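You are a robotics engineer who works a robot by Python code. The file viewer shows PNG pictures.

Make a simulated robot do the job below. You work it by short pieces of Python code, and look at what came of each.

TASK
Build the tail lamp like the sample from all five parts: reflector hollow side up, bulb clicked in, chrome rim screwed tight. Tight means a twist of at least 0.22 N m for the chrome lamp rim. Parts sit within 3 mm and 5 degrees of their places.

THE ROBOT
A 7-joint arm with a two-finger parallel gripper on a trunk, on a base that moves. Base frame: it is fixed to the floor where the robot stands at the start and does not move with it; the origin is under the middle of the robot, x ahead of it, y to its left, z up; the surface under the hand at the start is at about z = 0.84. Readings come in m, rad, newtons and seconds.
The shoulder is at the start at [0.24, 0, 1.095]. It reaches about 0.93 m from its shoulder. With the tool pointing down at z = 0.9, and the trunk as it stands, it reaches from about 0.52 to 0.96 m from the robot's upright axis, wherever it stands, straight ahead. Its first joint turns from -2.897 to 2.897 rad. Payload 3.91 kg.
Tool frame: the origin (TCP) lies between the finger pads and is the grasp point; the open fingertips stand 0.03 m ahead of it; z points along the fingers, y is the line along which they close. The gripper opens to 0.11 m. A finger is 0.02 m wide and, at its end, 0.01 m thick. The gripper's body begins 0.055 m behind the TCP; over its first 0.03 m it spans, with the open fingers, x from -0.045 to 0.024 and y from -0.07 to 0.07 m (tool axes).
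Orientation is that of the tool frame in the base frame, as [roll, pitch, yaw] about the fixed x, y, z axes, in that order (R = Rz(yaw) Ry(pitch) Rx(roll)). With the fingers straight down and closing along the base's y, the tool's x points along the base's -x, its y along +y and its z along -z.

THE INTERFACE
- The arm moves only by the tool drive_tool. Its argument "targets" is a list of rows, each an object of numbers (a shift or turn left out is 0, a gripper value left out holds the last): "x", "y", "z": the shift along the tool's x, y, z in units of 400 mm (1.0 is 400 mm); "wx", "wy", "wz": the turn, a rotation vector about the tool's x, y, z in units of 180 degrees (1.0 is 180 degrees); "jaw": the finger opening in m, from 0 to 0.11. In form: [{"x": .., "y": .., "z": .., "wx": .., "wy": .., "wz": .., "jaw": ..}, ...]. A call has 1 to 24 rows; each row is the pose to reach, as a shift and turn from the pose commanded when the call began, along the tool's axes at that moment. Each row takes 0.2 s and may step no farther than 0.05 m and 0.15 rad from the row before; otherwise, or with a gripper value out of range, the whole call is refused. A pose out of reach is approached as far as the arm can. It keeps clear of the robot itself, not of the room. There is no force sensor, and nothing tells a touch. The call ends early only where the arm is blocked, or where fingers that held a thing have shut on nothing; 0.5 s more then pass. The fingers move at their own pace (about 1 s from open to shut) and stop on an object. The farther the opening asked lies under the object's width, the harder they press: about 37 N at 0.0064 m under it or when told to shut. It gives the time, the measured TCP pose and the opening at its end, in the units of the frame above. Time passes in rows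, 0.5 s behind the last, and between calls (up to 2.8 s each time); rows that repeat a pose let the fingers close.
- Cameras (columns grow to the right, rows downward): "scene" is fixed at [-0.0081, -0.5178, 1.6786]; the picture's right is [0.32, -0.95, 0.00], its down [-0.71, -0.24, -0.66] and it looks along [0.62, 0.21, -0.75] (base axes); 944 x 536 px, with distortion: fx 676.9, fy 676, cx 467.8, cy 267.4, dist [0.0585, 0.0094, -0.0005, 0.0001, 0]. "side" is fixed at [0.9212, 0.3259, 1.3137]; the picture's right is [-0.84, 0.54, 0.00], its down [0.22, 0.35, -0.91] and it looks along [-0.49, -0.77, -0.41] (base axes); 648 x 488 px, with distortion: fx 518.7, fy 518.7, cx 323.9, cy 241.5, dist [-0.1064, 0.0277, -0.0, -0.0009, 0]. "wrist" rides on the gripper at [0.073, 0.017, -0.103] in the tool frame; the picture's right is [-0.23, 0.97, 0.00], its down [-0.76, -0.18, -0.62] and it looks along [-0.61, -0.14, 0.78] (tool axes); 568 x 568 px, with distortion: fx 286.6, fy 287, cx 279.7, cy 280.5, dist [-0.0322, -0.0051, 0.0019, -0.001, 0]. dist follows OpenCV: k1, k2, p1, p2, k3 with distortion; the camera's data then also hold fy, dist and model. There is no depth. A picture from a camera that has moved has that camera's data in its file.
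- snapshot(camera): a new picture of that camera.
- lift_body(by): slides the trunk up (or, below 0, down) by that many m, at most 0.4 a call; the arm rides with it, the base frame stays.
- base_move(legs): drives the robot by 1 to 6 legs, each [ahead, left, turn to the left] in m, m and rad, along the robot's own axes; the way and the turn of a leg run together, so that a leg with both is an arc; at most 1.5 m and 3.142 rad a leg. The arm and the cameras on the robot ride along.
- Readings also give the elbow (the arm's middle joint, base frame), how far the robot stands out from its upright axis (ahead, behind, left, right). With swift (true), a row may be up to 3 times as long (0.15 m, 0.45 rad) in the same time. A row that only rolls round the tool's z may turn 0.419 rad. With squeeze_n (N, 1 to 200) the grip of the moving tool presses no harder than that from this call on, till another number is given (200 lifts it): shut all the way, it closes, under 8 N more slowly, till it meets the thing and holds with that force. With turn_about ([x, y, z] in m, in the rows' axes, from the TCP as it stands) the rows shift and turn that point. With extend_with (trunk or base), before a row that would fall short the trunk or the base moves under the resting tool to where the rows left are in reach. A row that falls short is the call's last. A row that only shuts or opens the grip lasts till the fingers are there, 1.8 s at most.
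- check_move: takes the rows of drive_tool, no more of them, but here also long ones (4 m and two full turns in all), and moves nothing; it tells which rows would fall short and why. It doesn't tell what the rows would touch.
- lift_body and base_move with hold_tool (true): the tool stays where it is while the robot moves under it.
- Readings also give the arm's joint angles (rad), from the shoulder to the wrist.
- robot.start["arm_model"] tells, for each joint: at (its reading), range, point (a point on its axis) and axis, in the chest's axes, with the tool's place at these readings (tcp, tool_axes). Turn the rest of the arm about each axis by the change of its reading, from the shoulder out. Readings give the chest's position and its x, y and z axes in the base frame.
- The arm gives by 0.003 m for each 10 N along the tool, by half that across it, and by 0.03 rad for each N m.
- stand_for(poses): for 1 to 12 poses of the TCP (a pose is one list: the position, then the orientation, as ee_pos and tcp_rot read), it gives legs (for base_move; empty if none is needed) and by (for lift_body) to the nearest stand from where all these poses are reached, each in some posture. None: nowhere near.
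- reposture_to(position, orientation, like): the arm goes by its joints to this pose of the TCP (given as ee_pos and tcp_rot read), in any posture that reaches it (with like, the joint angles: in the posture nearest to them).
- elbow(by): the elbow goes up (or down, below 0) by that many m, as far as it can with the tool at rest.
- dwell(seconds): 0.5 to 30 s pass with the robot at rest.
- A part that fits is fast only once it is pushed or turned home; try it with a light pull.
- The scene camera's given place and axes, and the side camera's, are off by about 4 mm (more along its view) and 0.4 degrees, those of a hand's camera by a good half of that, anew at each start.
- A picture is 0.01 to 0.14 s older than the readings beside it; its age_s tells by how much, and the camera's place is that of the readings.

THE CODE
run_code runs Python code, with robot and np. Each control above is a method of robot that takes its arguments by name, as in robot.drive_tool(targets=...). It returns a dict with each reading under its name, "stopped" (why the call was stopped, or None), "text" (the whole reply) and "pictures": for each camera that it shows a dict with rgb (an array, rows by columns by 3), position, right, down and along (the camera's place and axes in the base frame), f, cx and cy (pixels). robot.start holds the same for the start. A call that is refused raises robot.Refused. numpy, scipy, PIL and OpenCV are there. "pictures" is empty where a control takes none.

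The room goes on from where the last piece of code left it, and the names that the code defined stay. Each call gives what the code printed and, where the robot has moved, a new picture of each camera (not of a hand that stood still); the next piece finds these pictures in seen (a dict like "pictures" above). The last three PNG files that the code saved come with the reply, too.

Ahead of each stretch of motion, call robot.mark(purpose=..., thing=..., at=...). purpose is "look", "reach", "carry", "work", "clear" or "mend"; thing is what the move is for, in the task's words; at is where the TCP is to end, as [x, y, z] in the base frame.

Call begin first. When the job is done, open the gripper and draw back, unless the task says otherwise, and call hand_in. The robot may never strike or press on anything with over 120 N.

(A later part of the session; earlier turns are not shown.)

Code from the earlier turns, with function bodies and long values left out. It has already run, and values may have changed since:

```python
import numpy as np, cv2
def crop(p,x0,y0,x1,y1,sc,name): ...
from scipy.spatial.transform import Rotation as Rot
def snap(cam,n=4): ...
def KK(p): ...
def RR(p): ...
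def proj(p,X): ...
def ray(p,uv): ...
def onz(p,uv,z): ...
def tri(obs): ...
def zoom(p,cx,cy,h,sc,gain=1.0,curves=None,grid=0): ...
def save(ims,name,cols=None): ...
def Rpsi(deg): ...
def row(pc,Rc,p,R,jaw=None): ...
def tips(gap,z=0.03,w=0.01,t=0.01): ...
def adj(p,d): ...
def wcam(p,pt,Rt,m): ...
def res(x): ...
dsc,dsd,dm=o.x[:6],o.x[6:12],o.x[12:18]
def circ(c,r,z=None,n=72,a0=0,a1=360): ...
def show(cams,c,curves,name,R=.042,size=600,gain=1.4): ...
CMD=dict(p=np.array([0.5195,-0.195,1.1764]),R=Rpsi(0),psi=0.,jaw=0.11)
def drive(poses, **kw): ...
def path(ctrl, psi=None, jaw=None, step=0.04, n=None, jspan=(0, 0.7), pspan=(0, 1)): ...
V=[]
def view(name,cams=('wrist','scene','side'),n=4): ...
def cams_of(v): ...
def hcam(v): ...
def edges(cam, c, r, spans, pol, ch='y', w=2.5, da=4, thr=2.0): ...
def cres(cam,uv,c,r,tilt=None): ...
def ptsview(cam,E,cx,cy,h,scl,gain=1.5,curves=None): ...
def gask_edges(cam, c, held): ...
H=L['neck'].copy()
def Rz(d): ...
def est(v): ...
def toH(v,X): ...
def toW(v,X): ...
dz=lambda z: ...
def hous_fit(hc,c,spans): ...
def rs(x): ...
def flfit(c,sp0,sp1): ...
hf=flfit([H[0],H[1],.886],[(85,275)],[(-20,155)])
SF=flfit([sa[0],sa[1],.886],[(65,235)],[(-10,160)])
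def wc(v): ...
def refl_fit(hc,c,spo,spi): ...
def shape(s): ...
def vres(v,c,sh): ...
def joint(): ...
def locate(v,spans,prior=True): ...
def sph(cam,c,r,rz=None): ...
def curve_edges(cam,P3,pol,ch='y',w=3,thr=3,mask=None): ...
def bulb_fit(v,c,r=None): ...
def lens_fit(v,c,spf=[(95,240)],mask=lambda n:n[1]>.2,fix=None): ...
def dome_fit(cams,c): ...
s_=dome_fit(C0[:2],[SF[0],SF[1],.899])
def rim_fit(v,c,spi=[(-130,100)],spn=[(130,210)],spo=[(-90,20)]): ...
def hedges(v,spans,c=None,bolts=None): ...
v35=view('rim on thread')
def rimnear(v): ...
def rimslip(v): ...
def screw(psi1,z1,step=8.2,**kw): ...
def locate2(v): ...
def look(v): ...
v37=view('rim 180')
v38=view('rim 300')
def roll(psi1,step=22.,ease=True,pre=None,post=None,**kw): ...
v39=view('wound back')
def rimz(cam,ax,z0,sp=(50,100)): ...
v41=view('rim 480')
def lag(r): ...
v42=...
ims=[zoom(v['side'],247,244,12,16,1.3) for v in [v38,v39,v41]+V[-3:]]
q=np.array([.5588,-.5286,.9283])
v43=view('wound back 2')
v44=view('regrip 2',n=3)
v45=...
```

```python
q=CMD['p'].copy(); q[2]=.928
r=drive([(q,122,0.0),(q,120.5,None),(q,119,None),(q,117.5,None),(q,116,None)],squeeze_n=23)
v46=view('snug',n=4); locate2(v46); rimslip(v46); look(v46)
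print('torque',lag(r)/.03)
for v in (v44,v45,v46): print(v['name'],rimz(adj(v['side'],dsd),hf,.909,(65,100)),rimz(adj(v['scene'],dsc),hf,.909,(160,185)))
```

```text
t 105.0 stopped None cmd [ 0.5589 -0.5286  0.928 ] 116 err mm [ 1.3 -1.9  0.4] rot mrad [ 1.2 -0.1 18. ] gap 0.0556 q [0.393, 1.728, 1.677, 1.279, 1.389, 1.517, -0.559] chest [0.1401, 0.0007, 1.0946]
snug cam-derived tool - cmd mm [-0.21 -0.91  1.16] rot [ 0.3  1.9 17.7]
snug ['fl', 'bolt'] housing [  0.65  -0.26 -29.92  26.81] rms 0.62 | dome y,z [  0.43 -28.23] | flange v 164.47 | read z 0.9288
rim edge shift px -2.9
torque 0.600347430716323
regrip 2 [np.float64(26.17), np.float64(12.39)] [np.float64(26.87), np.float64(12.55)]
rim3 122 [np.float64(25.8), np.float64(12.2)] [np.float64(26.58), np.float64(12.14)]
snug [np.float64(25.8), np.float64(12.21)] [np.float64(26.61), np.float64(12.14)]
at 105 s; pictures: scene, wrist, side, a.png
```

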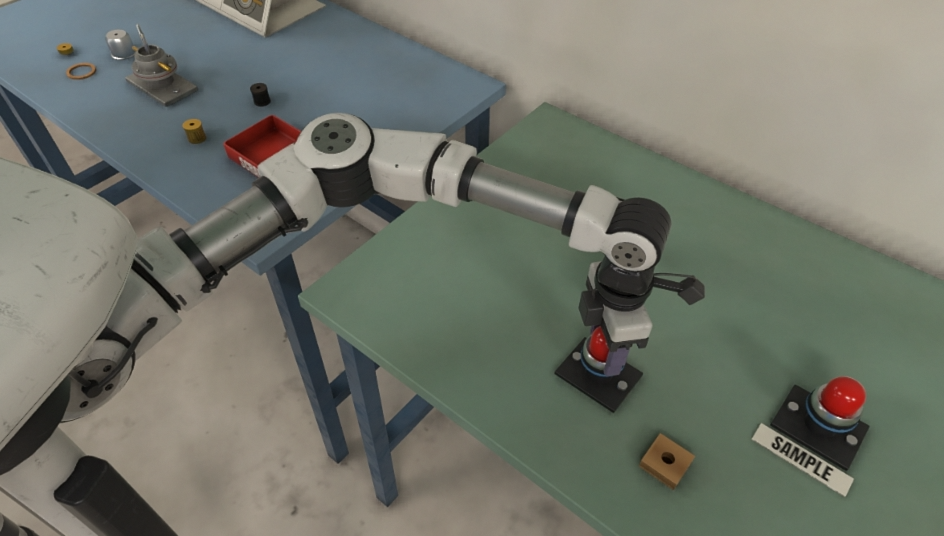

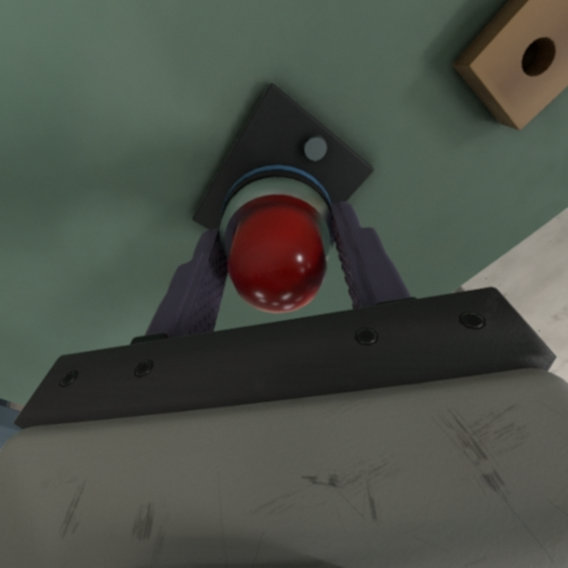

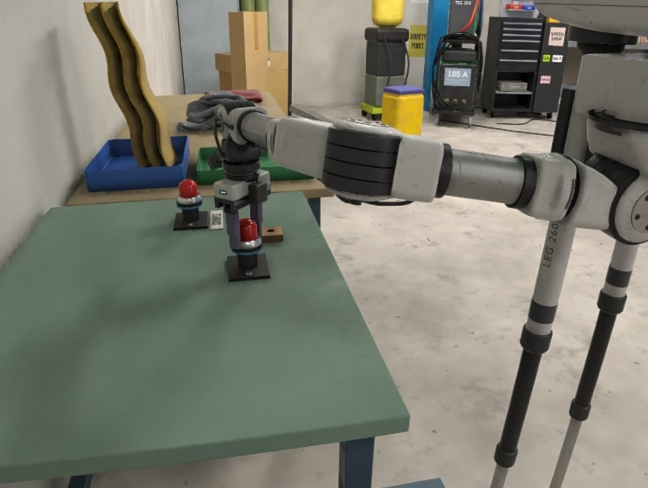

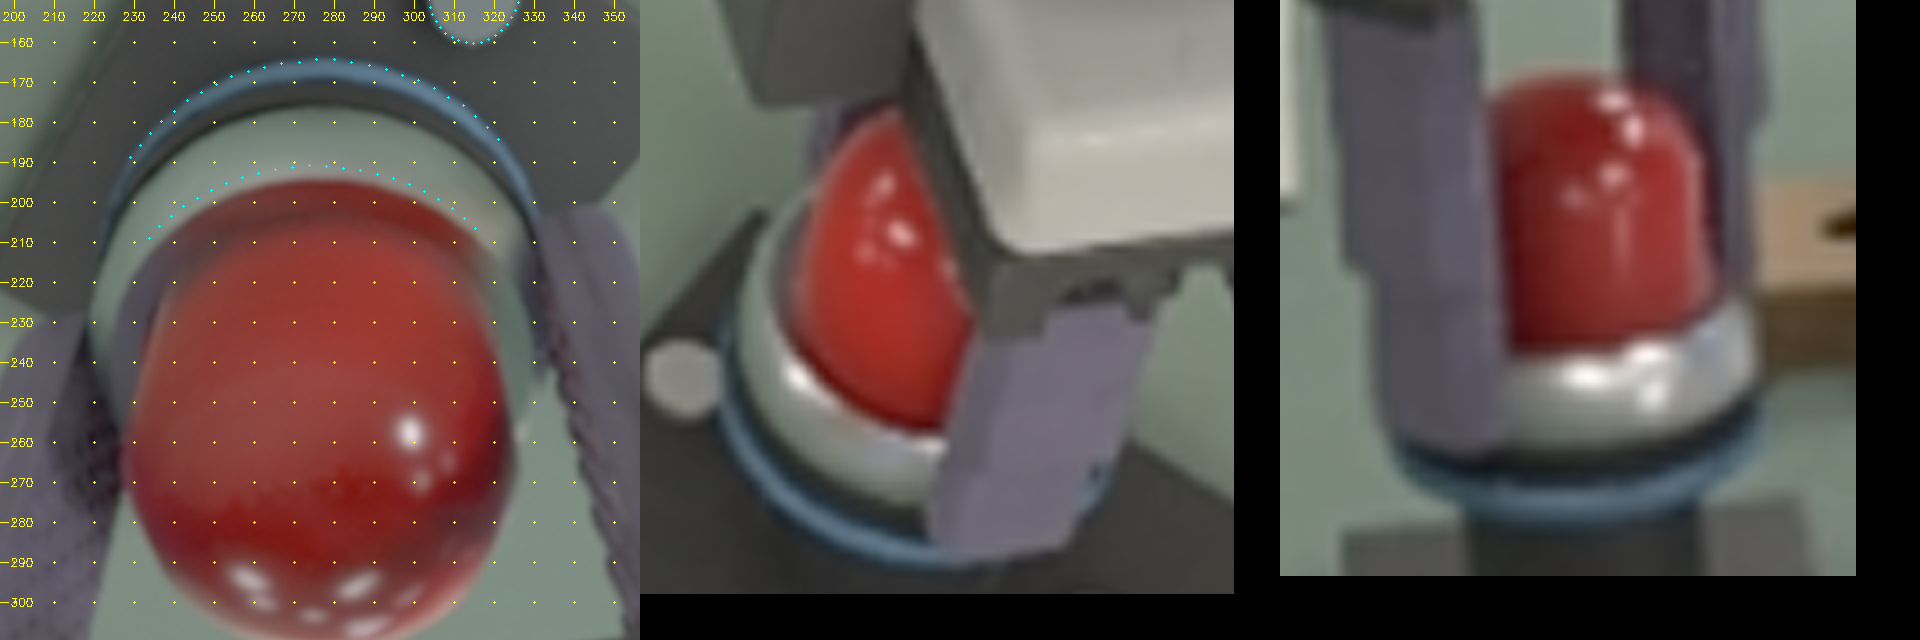

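```python
p=CMD['p'].copy(); tp=np.array([.545,-.47,1.09])
robot.mark(purpose='clear',thing='chrome rim',at=[float(a) for a in tp])
r=drive([(p,116,.085)])
r=drive(path([p+dz(.08),p+dz(.13),tp],step=.04))
v47=view('end',n=6)
C=cams_of(v47)
b=dome_fit(C[:2],H); print('lens mine',((b-hf)*1e3).round(2),'sample',((s_-SF)*1e3).round(2))
print('rim mine',rimz(C[1],hf,.909),rimz(C[0],hf,.909,(130,200)),'sample',rimz(C[1],SF,.908),rimz(C[0],SF,.908,(130,200)))
save([zoom(C[0],605,352,38,7,1.3),zoom(C[0],836,405,38,7,1.3),zoom(C[1],247,240,26,10,1.3),zoom(C[1],189,197,21,12,1.3)],'a.png',2)
```

```text
t 105.7 stopped None cmd [ 0.5589 -0.5286  0.928 ] 116 err mm [ 1.  -2.1  0.4] rot mrad [1.6 1.2 0. ] gap 0.0849 q [0.393, 1.726, 1.677, 1.279, 1.391, 1.517, -0.541] chest [0.14, 0.0006, 1.0946]
t 107.5 stopped None cmd [ 0.545 -0.47   1.09 ] 116.0 err mm [-2.1  1.6  0.1] rot mrad [-1.5 -1.4  0. ] gap 0.0849 q [0.237, 1.951, 1.48, 1.415, 1.206, 1.71, -0.579] chest [0.14, 0.0007, 1.0946]
end cam-derived tool - cmd mm [-1.55  1.75 -0.89] rot [-0.2  1.4 -0.2]
[ 558.56 -527.69  927.78   20.88] 0.11
lens mine [-0.43  0.19 44.47] sample [-0.52  0.06 45.04]
rim mine [np.float64(25.78), np.float64(12.18)] [np.float64(26.73), np.float64(11.87)] sample [np.float64(26.15), np.float64(13.8)] [np.float64(26.79), np.float64(12.22)]
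at 108 s; pictures: scene, wrist, side, a.png
```

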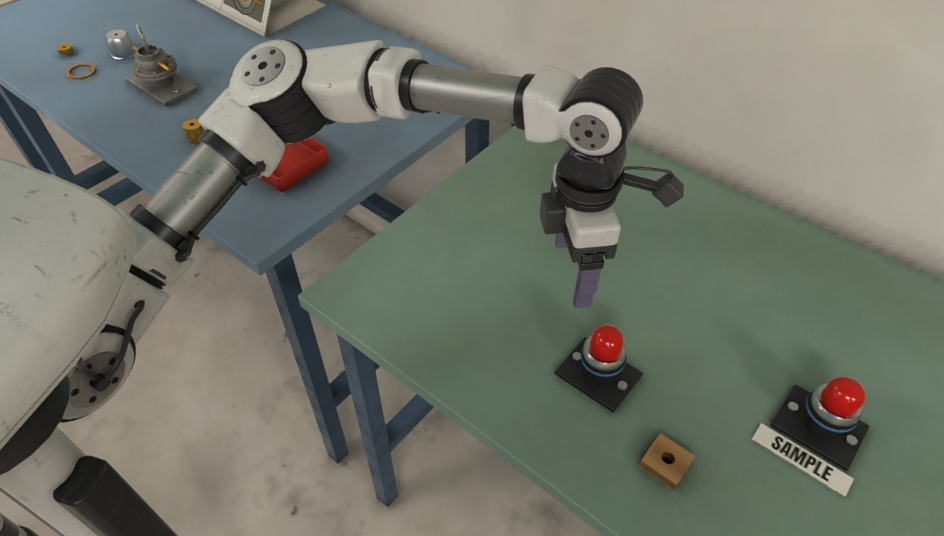

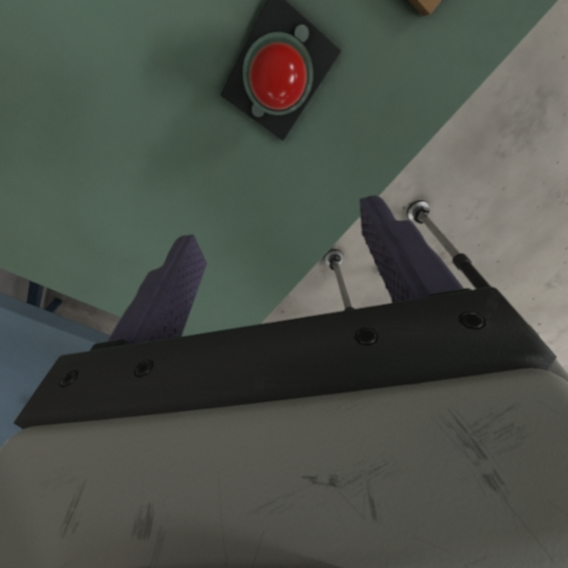

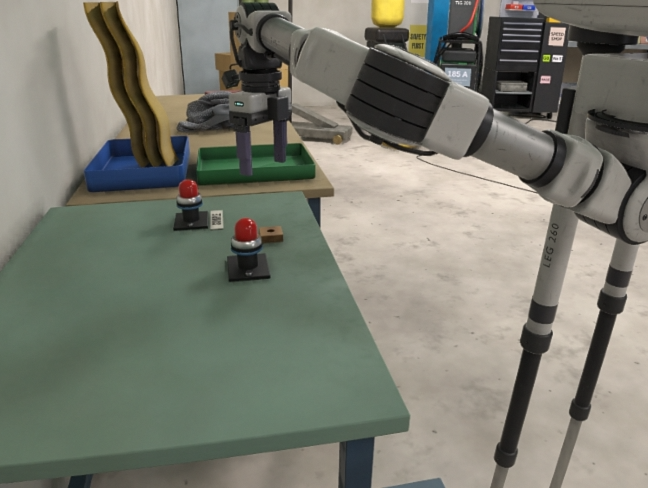

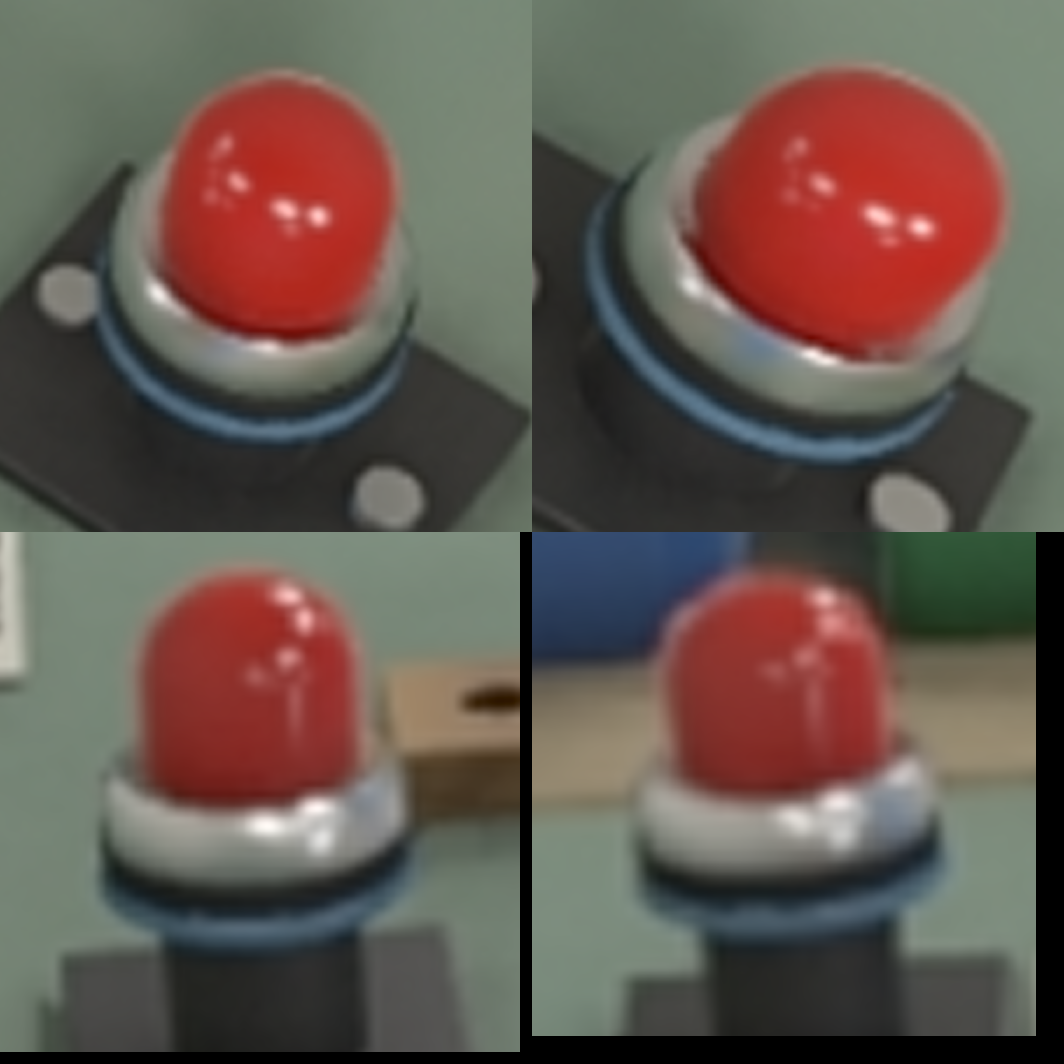

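Request:
hand_in()

```text
Handed in.
```

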